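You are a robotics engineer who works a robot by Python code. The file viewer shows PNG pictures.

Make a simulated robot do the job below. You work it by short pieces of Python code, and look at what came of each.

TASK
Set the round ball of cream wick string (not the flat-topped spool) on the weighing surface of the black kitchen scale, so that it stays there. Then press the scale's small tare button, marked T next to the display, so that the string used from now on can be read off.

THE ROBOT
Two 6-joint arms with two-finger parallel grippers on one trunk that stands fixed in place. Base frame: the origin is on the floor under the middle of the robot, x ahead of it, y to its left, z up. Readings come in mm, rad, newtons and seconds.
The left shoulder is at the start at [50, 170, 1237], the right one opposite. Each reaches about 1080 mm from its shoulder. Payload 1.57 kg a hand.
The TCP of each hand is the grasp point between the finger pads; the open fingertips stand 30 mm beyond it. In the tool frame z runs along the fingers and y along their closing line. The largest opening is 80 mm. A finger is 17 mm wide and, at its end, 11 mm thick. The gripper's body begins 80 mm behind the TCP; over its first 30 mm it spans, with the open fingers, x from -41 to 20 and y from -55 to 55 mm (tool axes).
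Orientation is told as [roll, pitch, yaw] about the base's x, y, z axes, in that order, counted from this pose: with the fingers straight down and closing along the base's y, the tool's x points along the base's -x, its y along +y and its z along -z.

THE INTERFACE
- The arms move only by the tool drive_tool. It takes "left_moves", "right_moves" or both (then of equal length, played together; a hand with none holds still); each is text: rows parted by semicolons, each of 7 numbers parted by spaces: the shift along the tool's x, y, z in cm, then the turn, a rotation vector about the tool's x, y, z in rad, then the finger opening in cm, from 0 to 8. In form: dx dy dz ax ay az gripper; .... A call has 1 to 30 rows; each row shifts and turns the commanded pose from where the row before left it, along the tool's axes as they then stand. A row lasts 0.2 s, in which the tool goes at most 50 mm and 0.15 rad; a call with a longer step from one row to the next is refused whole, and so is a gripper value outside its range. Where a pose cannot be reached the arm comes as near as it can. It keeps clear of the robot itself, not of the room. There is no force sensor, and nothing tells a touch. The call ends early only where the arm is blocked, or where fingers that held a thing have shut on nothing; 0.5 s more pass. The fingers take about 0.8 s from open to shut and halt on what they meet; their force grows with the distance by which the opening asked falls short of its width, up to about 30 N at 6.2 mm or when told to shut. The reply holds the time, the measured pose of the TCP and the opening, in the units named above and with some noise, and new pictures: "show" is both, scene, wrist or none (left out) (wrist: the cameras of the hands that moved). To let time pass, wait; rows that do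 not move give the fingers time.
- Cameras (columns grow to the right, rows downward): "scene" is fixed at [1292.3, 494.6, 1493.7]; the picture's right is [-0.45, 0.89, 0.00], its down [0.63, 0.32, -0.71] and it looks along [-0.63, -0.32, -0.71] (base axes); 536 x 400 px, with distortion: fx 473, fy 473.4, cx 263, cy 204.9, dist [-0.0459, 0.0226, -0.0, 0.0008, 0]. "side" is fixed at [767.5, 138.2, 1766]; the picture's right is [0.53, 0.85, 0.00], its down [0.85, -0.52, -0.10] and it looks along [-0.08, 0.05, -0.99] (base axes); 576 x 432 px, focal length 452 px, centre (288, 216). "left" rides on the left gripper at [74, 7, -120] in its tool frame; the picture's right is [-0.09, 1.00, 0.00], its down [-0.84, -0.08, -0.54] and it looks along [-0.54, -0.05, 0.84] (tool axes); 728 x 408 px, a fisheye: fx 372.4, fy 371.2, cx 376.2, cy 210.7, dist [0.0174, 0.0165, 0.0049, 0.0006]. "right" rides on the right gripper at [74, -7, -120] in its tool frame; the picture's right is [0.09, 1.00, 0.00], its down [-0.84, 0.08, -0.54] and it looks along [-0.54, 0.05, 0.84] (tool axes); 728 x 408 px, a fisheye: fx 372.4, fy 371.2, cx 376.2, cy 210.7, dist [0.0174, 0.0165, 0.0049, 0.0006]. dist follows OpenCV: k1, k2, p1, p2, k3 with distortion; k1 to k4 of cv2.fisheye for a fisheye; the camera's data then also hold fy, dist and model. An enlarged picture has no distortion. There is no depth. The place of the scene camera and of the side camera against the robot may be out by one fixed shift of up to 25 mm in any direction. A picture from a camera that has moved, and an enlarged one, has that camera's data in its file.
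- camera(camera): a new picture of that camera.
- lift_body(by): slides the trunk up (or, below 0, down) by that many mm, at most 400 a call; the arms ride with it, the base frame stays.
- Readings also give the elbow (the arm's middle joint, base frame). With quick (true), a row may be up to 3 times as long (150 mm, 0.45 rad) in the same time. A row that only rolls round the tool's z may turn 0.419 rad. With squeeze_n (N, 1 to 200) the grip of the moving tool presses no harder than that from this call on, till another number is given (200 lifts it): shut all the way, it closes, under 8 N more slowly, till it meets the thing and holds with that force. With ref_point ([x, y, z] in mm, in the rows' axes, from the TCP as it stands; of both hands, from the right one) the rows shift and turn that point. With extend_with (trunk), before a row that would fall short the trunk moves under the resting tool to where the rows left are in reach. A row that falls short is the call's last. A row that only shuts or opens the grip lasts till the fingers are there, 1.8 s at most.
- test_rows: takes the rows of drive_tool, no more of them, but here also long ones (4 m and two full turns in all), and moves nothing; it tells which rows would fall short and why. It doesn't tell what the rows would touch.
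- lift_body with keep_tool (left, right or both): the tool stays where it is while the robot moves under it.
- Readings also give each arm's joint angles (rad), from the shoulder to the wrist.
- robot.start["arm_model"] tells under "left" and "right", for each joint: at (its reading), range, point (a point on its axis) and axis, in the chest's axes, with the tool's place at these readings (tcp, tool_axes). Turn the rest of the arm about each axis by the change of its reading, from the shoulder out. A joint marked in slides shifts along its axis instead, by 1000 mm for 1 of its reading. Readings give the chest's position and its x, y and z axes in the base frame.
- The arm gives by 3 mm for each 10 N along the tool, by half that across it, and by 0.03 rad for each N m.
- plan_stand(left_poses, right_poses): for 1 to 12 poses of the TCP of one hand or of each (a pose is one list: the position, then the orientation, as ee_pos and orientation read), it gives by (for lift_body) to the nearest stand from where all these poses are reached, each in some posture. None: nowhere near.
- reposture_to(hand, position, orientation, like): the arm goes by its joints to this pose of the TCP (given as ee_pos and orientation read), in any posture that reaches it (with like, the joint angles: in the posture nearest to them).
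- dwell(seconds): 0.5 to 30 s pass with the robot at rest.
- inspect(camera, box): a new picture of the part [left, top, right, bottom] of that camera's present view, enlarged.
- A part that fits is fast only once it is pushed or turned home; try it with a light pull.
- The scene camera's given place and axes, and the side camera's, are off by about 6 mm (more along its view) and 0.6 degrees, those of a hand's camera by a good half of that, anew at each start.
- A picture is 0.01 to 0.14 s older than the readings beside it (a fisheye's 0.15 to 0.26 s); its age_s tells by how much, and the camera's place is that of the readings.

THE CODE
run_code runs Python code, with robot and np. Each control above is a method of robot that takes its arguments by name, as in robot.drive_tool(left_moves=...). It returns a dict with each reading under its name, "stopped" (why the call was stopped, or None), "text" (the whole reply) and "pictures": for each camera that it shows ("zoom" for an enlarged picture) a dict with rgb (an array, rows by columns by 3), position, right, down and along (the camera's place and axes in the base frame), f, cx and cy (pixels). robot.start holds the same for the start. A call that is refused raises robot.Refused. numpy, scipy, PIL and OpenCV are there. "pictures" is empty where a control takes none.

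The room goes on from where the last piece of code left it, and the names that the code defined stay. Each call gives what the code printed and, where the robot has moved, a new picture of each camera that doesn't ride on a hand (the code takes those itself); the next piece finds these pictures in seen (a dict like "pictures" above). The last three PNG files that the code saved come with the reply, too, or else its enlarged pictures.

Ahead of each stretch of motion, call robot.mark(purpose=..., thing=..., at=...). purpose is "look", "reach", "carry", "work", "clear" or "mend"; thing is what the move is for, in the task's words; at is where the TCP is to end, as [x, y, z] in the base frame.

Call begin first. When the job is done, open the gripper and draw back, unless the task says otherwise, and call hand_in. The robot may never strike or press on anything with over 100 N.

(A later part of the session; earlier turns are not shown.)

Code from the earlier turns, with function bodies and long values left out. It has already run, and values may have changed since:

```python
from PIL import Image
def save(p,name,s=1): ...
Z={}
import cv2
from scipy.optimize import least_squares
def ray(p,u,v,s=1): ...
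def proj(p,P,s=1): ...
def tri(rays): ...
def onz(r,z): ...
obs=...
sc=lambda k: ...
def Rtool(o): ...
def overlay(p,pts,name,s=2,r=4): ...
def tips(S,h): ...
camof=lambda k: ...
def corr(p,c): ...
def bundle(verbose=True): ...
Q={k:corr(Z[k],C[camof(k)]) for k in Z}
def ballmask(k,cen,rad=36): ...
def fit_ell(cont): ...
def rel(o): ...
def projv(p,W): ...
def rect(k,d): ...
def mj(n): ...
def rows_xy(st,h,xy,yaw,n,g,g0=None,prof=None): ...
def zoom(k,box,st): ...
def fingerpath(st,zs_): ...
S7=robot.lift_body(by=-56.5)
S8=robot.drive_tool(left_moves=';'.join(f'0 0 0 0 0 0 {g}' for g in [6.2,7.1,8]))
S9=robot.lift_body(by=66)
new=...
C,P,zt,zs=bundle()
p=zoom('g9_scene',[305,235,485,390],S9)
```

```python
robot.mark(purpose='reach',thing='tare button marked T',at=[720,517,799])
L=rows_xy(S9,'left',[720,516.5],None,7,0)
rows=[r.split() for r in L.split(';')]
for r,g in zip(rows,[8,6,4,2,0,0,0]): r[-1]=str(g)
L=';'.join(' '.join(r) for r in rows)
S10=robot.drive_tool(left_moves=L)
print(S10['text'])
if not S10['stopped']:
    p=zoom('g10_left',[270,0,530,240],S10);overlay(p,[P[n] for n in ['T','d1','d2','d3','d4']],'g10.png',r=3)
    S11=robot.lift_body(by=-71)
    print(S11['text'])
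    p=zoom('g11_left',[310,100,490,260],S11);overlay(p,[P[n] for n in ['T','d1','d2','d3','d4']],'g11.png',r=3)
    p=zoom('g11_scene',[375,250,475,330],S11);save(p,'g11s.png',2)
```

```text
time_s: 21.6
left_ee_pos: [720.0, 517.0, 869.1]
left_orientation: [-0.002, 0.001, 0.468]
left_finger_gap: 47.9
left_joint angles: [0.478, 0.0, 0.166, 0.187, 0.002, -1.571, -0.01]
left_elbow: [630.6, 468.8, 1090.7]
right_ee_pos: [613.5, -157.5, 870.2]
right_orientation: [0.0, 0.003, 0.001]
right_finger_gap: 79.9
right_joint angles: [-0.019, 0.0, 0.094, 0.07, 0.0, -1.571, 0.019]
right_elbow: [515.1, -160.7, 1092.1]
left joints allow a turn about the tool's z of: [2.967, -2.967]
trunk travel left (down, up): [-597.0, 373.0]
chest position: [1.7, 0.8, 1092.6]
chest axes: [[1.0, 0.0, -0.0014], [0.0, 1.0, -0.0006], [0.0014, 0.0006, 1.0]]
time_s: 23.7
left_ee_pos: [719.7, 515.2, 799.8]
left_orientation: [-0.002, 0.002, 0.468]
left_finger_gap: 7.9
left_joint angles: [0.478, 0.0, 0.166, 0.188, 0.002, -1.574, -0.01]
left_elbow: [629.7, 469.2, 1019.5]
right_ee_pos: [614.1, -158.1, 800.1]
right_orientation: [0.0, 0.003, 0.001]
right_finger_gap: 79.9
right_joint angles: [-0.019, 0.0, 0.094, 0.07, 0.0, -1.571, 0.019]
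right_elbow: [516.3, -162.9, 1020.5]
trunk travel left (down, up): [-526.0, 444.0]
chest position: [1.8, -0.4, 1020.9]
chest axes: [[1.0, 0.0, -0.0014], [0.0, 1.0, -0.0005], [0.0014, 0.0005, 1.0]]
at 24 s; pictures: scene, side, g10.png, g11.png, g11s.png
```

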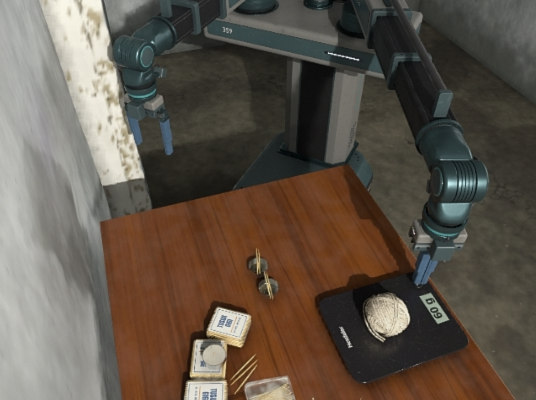

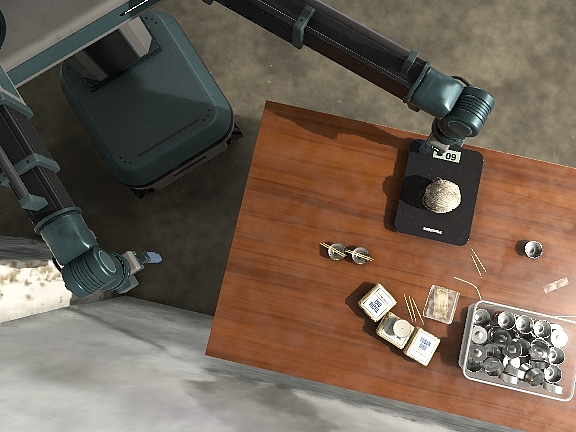

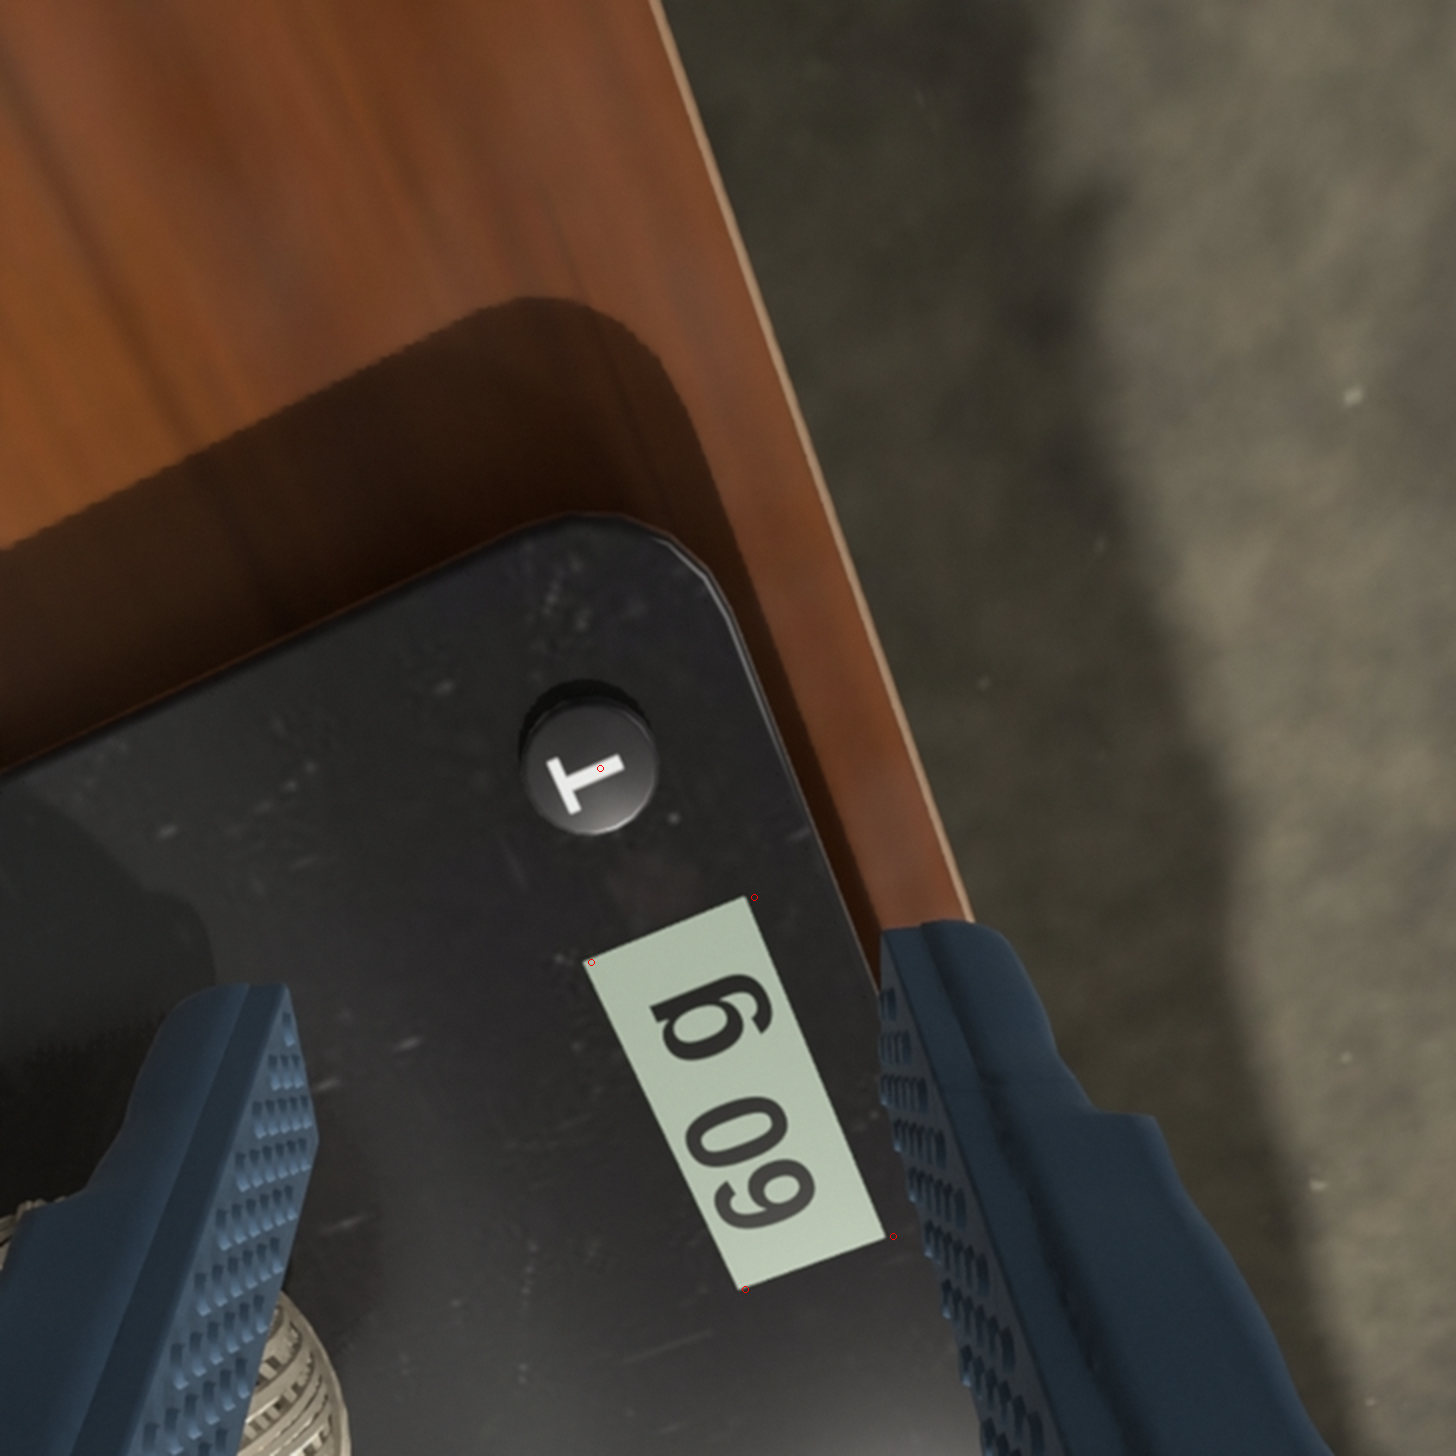

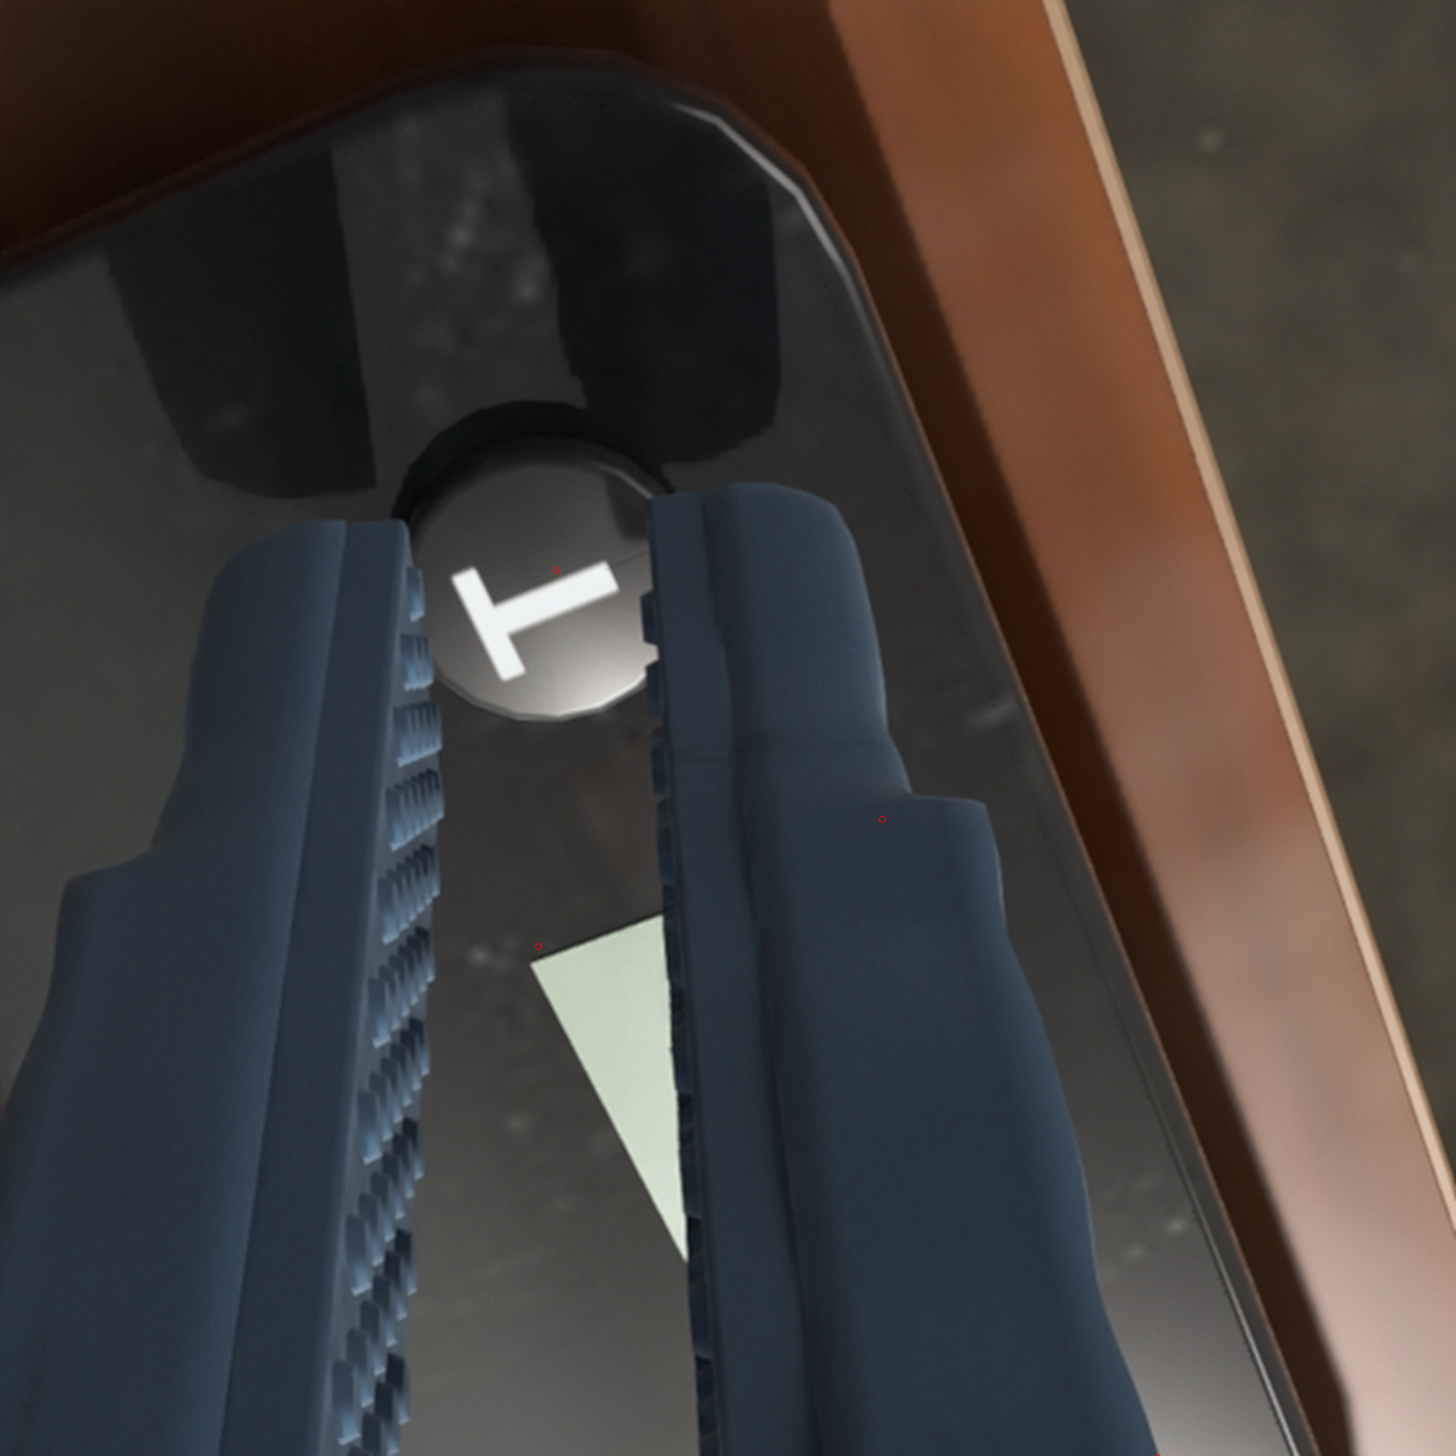

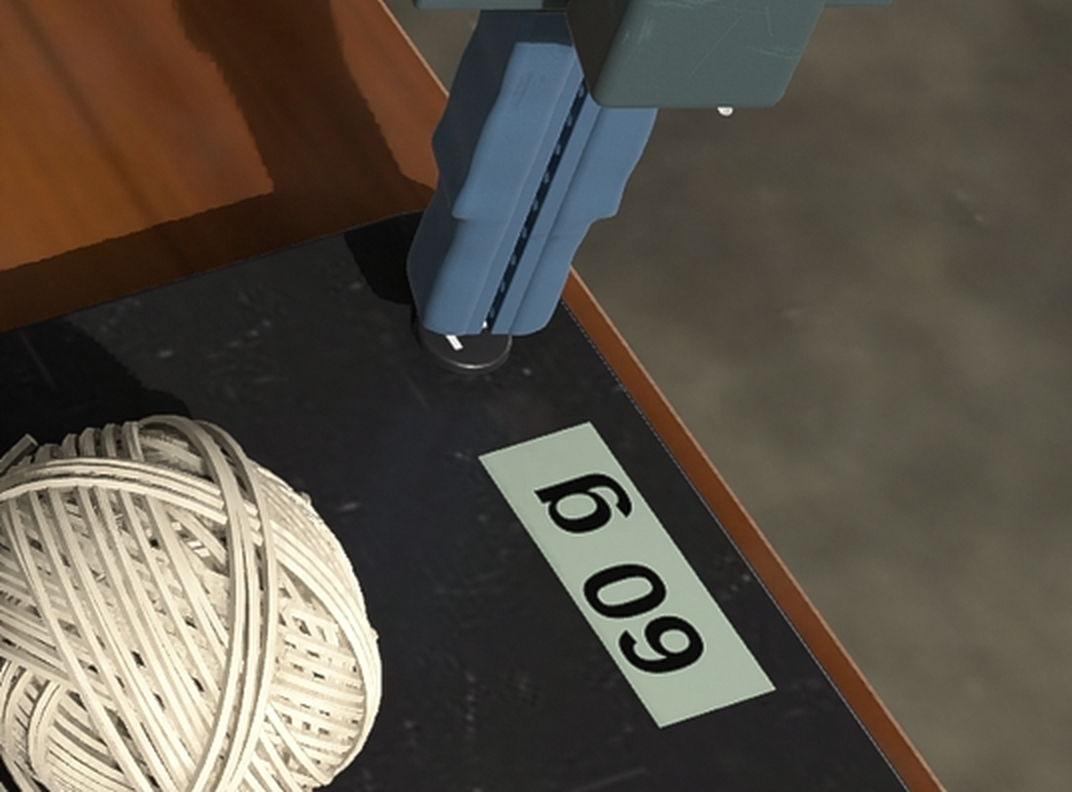

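```python
r=robot.camera(camera='left');print(r['text'])
p=zoom('g12_left',[310,100,490,260],S11);save(p,'g12.png',2)
p=zoom('g12_scene',[375,250,475,330],S11);save(p,'g12s.png',2)
Pt=np.array(S11['left_ee_pos']);Rt=Rtool(S11['left_orientation'])
for hw in (8.2,8.5):
    def res(d):
        a=(proj(Q['g11_scene'],Pt+d+Rt@[-hw,0,30],2)-proj(Q['g11_scene'],P['d2'],2))-(np.array([487,334])-[478,457])
        b=(proj(Q['g11_left'],Pt+Rt@[hw,0,30],2)-proj(Q['g11_left'],P['d2']-d,2))-(np.array([528,508])-[530,964])
        return np.r_[a,b/3]
    s=least_squares(res,np.zeros(3));print(s.x,s.fun,'tip-button',Pt+s.x+Rt@[0,0,30]-P['T'],'tip-display',(Pt+s.x+Rt@[0,0,30]-P['d2'])[2])
```

```text
taken
[-0.022  2.504 -2.287] [-0.784 -0.113  0.846  0.249] tip-button [-0.414 -0.018  8.825] tip-display 10.788540938265783
[ 0.058  2.45  -1.821] [-0.216 -0.031  0.234  0.069] tip-button [-0.334 -0.072  9.292] tip-display 11.255324364986791
at 24 s; pictures: g12.png, g12s.png
```

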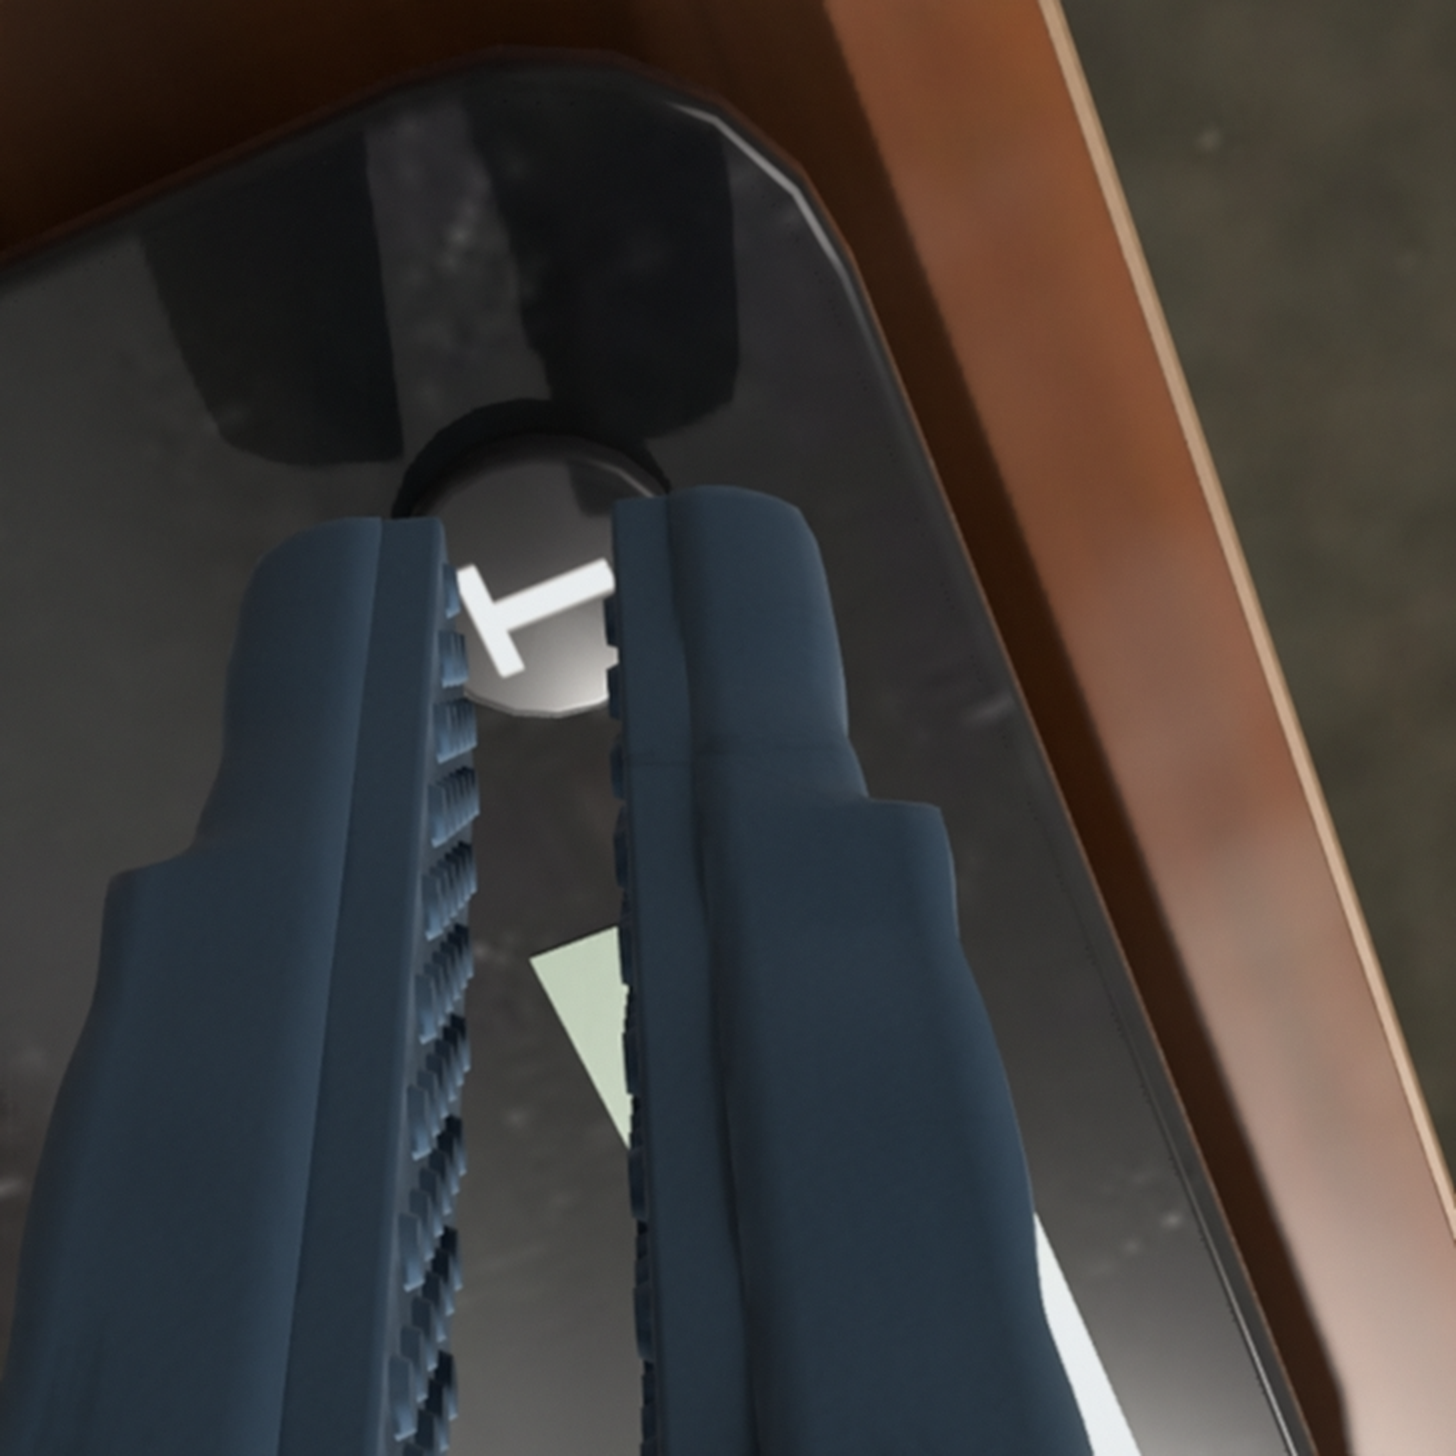

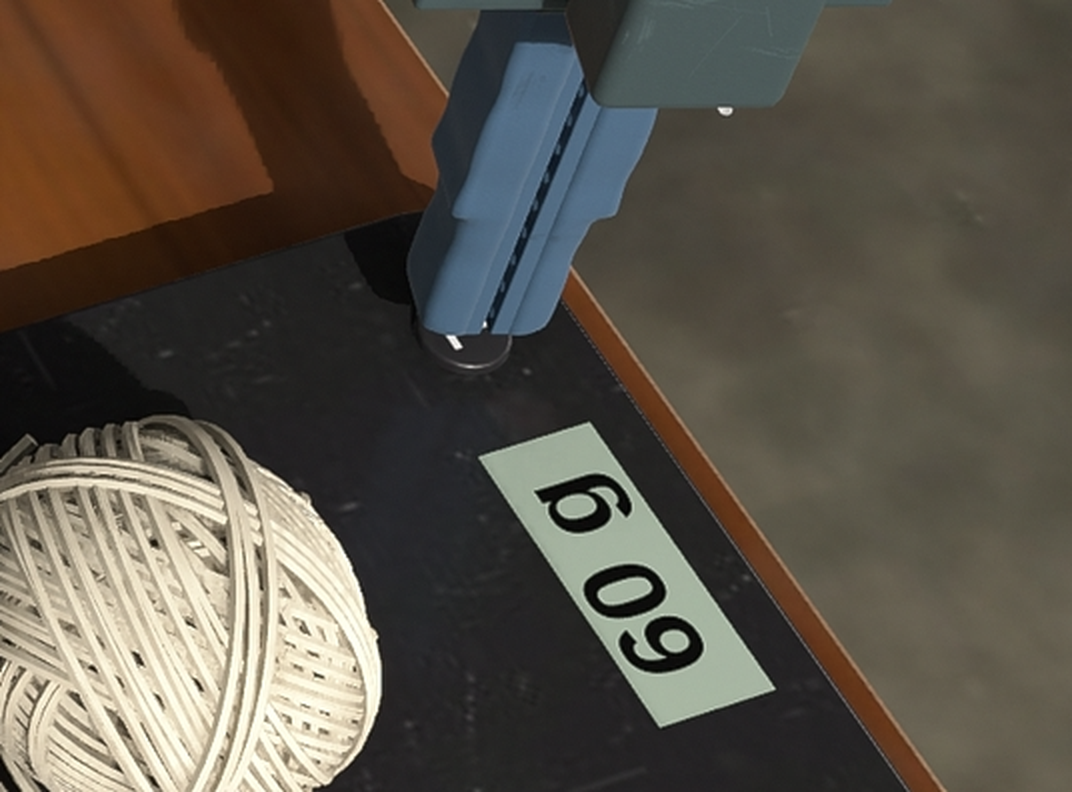

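```python
robot.mark(purpose='work',thing='tare button marked T',at=[720,516,788])
S12=robot.lift_body(by=-12)
print(S12['text'])
p=zoom('g13_left',[310,100,490,260],S12);save(p,'g13.png',1.5)
p=zoom('g13_scene',[375,250,475,330],S12);save(p,'g13s.png',2)
```

```text
time_s: 24.7
left_ee_pos: [720.4, 515.7, 787.6]
left_orientation: [0.0, 0.001, 0.468]
left_finger_gap: 0.0
left_joint angles: [0.478, 0.0, 0.166, 0.188, 0.0, -1.573, -0.01]
left_elbow: [633.4, 470.9, 1006.6]
right_ee_pos: [613.1, -158.6, 788.6]
right_orientation: [0.0, 0.003, 0.001]
right_finger_gap: 79.9
right_joint angles: [-0.019, 0.0, 0.094, 0.07, 0.0, -1.571, 0.019]
right_elbow: [513.0, -156.0, 1010.9]
trunk travel left (down, up): [-514.0, 456.0]
chest position: [0.9, 0.1, 1008.6]
chest axes: [[1.0, 0.0, -0.0004], [0.0, 1.0, 0.0002], [0.0004, -0.0002, 1.0]]
at 25 s; pictures: scene, side, g13.png, g13s.png
```

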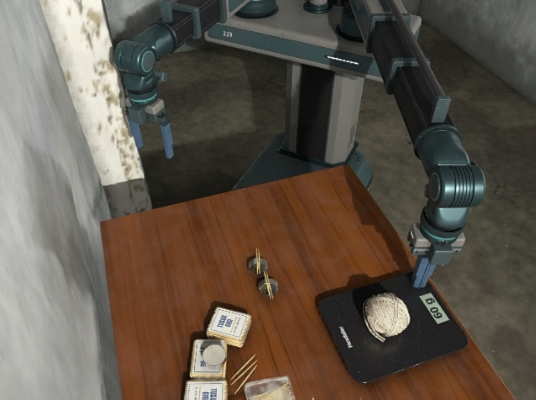

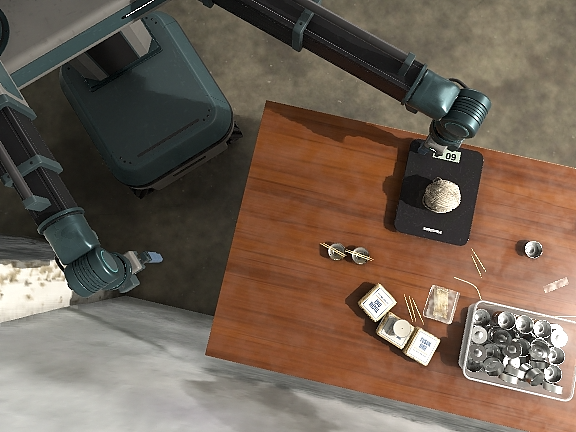

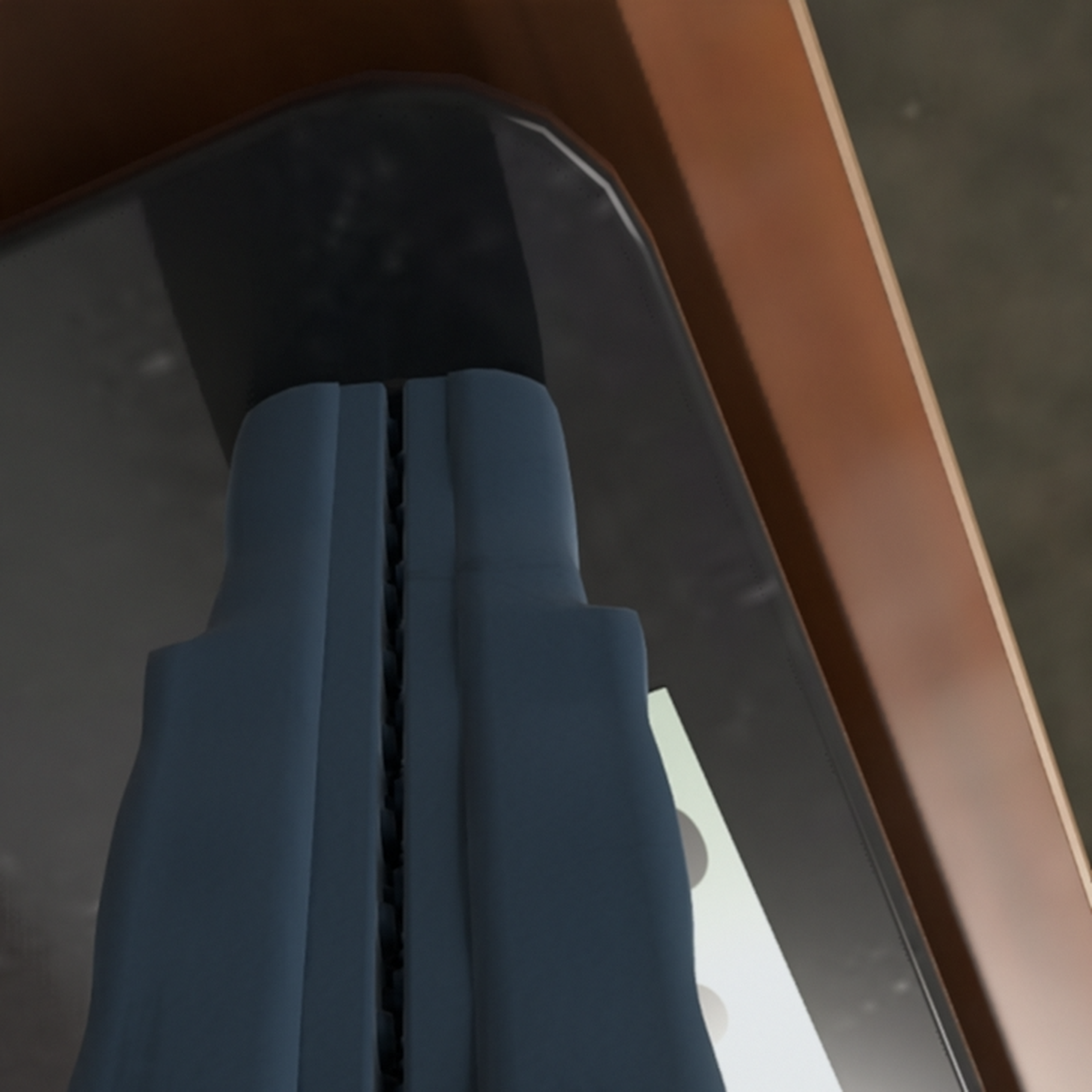

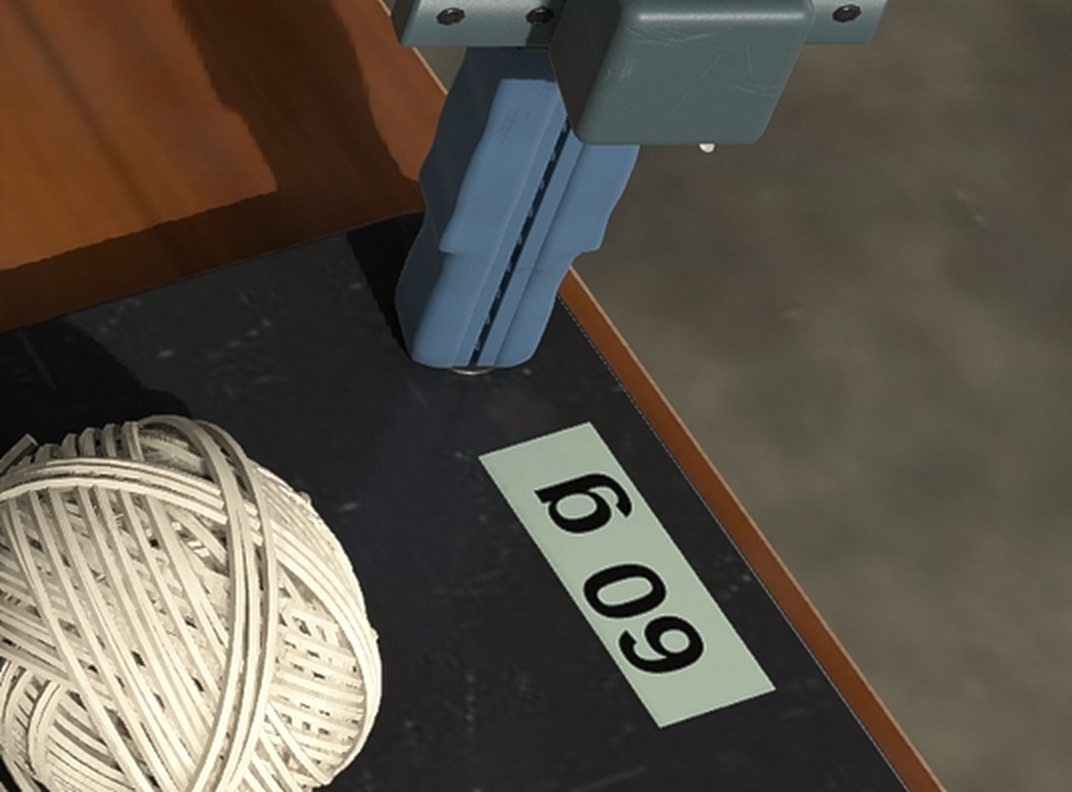

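```python
q=Q['g13_scene']
print(proj(q,P['T'],2)-proj(q,P['T']+[0,0,1],2))
t=[]
for k in ['g12_scene','g13_scene']:
    im=Z[k]['rgb'][140:200,190:290].astype(np.float32)
    im=np.clip(255*(im/255)**0.6,0,255).astype(np.uint8)
    t.append(cv2.resize(im,None,fx=7,fy=7,interpolation=cv2.INTER_CUBIC))
    print(k,Z[k]['rgb'][178:191,234:240].mean((1,2)).round())
Image.fromarray(np.hstack(t)).save('cmp.png')
a=Z['g12_scene']['rgb'][85:165,212:275].astype(np.uint8);b=Z['g13_scene']['rgb'].astype(np.uint8)
m=cv2.matchTemplate(cv2.resize(b,None,fx=4,fy=4),cv2.resize(a,None,fx=4,fy=4),cv2.TM_CCOEFF_NORMED);l=cv2.minMaxLoc(m)[3];print((np.array(l)/4-[212,85])*2)
```

```text
[-1.189  3.065]
g12_scene [ 45.  46.  46.  39.  90. 163.  62.  42.  47.  41.  40.  41.  36.]
g13_scene [ 51.  48.  49.  55.  54.  41.  37.  65. 140.  60.  36.  43.  38.]
[-14.  32.]
at 25 s; pictures: cmp.png
```

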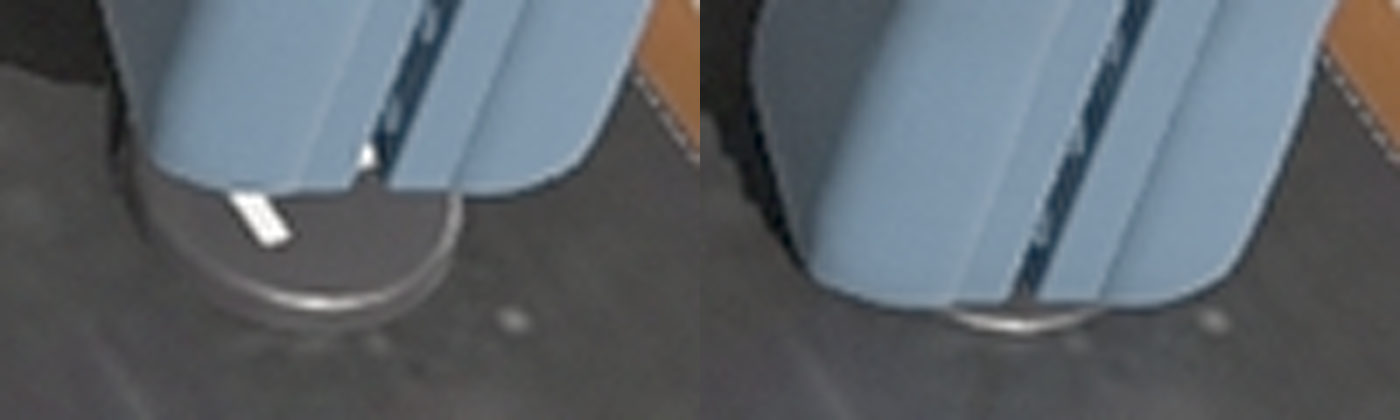

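```python
robot.mark(purpose='clear',thing='tare button marked T',at=[720,516,898])
S13=robot.lift_body(by=110)
print(S13['text'])
p=zoom('g14_scene',[305,255,485,390],S13);save(p,'g14s.png',2)
```

```text
time_s: 26.5
left_ee_pos: [720.6, 517.9, 896.5]
left_orientation: [0.0, 0.005, 0.467]
left_finger_gap: 0.0
left_joint angles: [0.478, 0.0, 0.166, 0.188, 0.002, -1.574, -0.01]
left_elbow: [630.0, 471.1, 1117.9]
right_ee_pos: [614.8, -158.2, 897.0]
right_orientation: [0.0, 0.003, 0.001]
right_finger_gap: 79.9
right_joint angles: [-0.019, 0.0, 0.094, 0.07, 0.0, -1.571, 0.019]
right_elbow: [516.6, -158.1, 1119.6]
trunk travel left (down, up): [-624.0, 346.0]
chest position: [1.1, 0.8, 1118.5]
chest axes: [[1.0, 0.0, -0.0015], [0.0, 1.0, -0.0006], [0.0015, 0.0006, 1.0]]
at 26 s; pictures: scene, side, g14s.png
```

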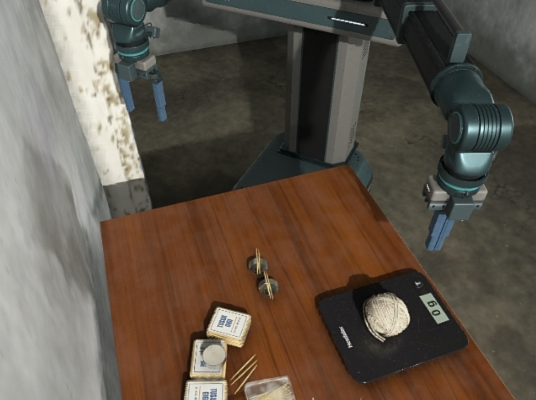

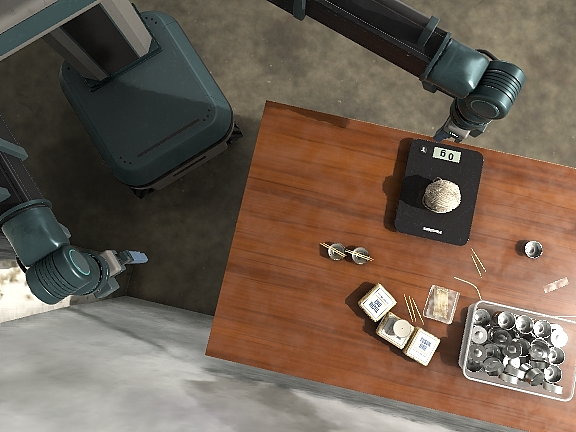

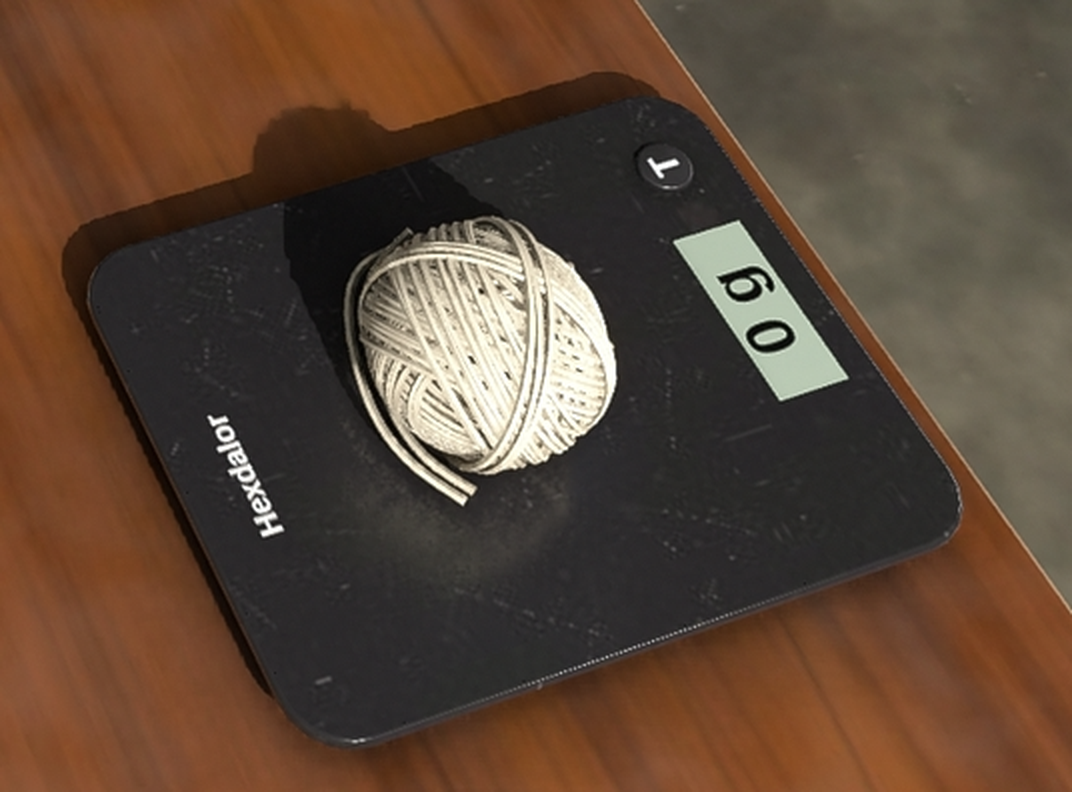

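```python
robot.mark(purpose='clear',thing='black kitchen scale',at=[640,475,897])
S14=robot.drive_tool(left_moves=rows_xy(S13,'left',[640,475],None,6,8),squeeze_n=200)
print(S14['text'])
p=zoom('g15_scene',[305,255,485,390],S14);save(p,'g15s.png',2)
```

```text
time_s: 28.1
left_ee_pos: [640.8, 472.5, 897.1]
left_orientation: [-0.001, 0.0, 0.466]
left_finger_gap: 79.9
left_joint angles: [0.475, 0.0, 0.12, 0.141, 0.002, -1.569, -0.007]
left_elbow: [552.8, 425.5, 1118.0]
right_ee_pos: [614.7, -158.3, 897.1]
right_orientation: [0.0, 0.003, 0.001]
right_finger_gap: 79.9
right_joint angles: [-0.019, 0.0, 0.094, 0.07, 0.0, -1.571, 0.019]
right_elbow: [516.6, -158.1, 1119.6]
left joints allow a turn about the tool's z of: [2.967, -2.967]
trunk travel left (down, up): [-624.0, 346.0]
chest position: [0.9, 0.7, 1118.5]
chest axes: [[1.0, 0.0, -0.0013], [0.0, 1.0, -0.0005], [0.0013, 0.0005, 1.0]]
at 28 s; pictures: scene, side, g15s.png
```

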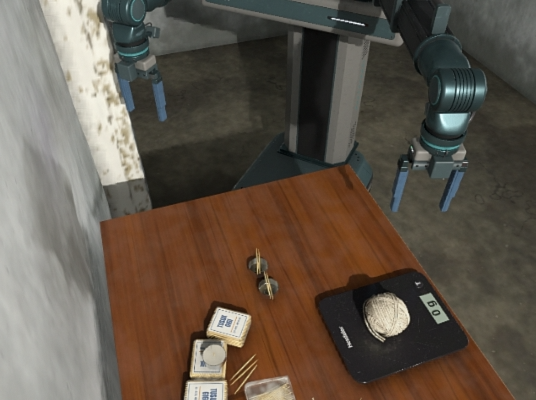

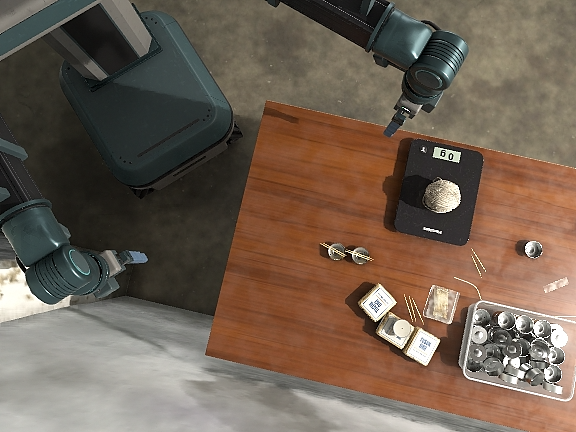

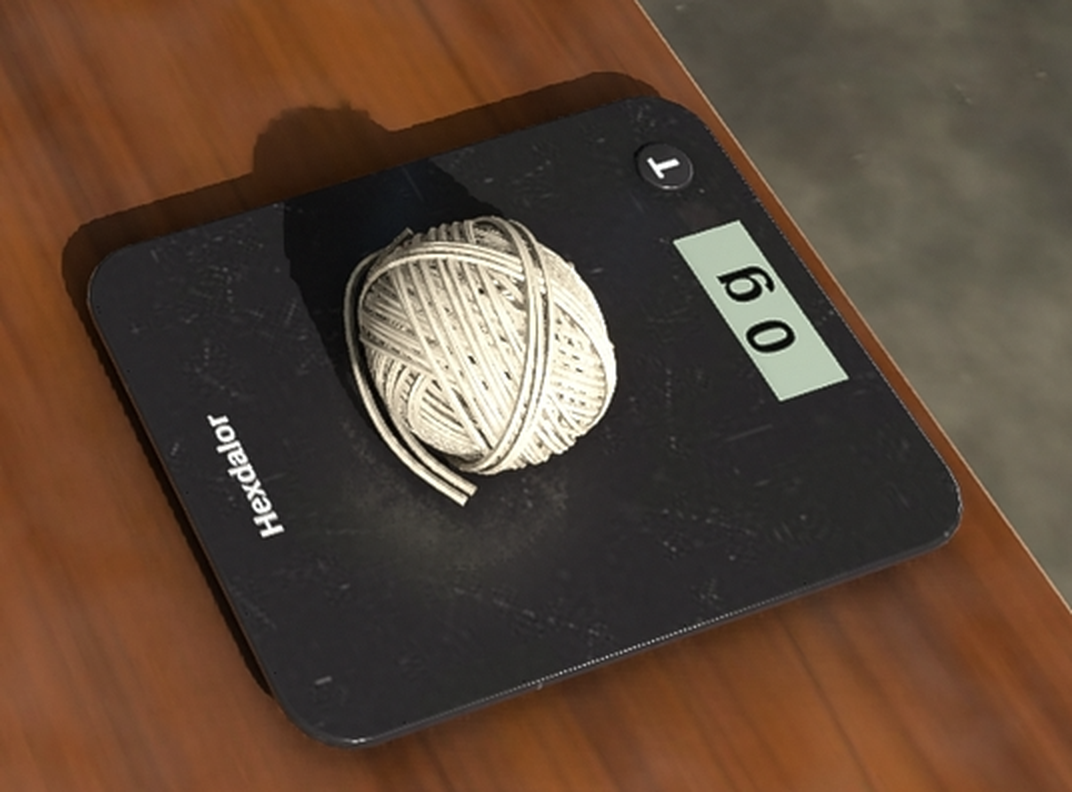

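Request:
hand_in()

```text
Handed in.
```

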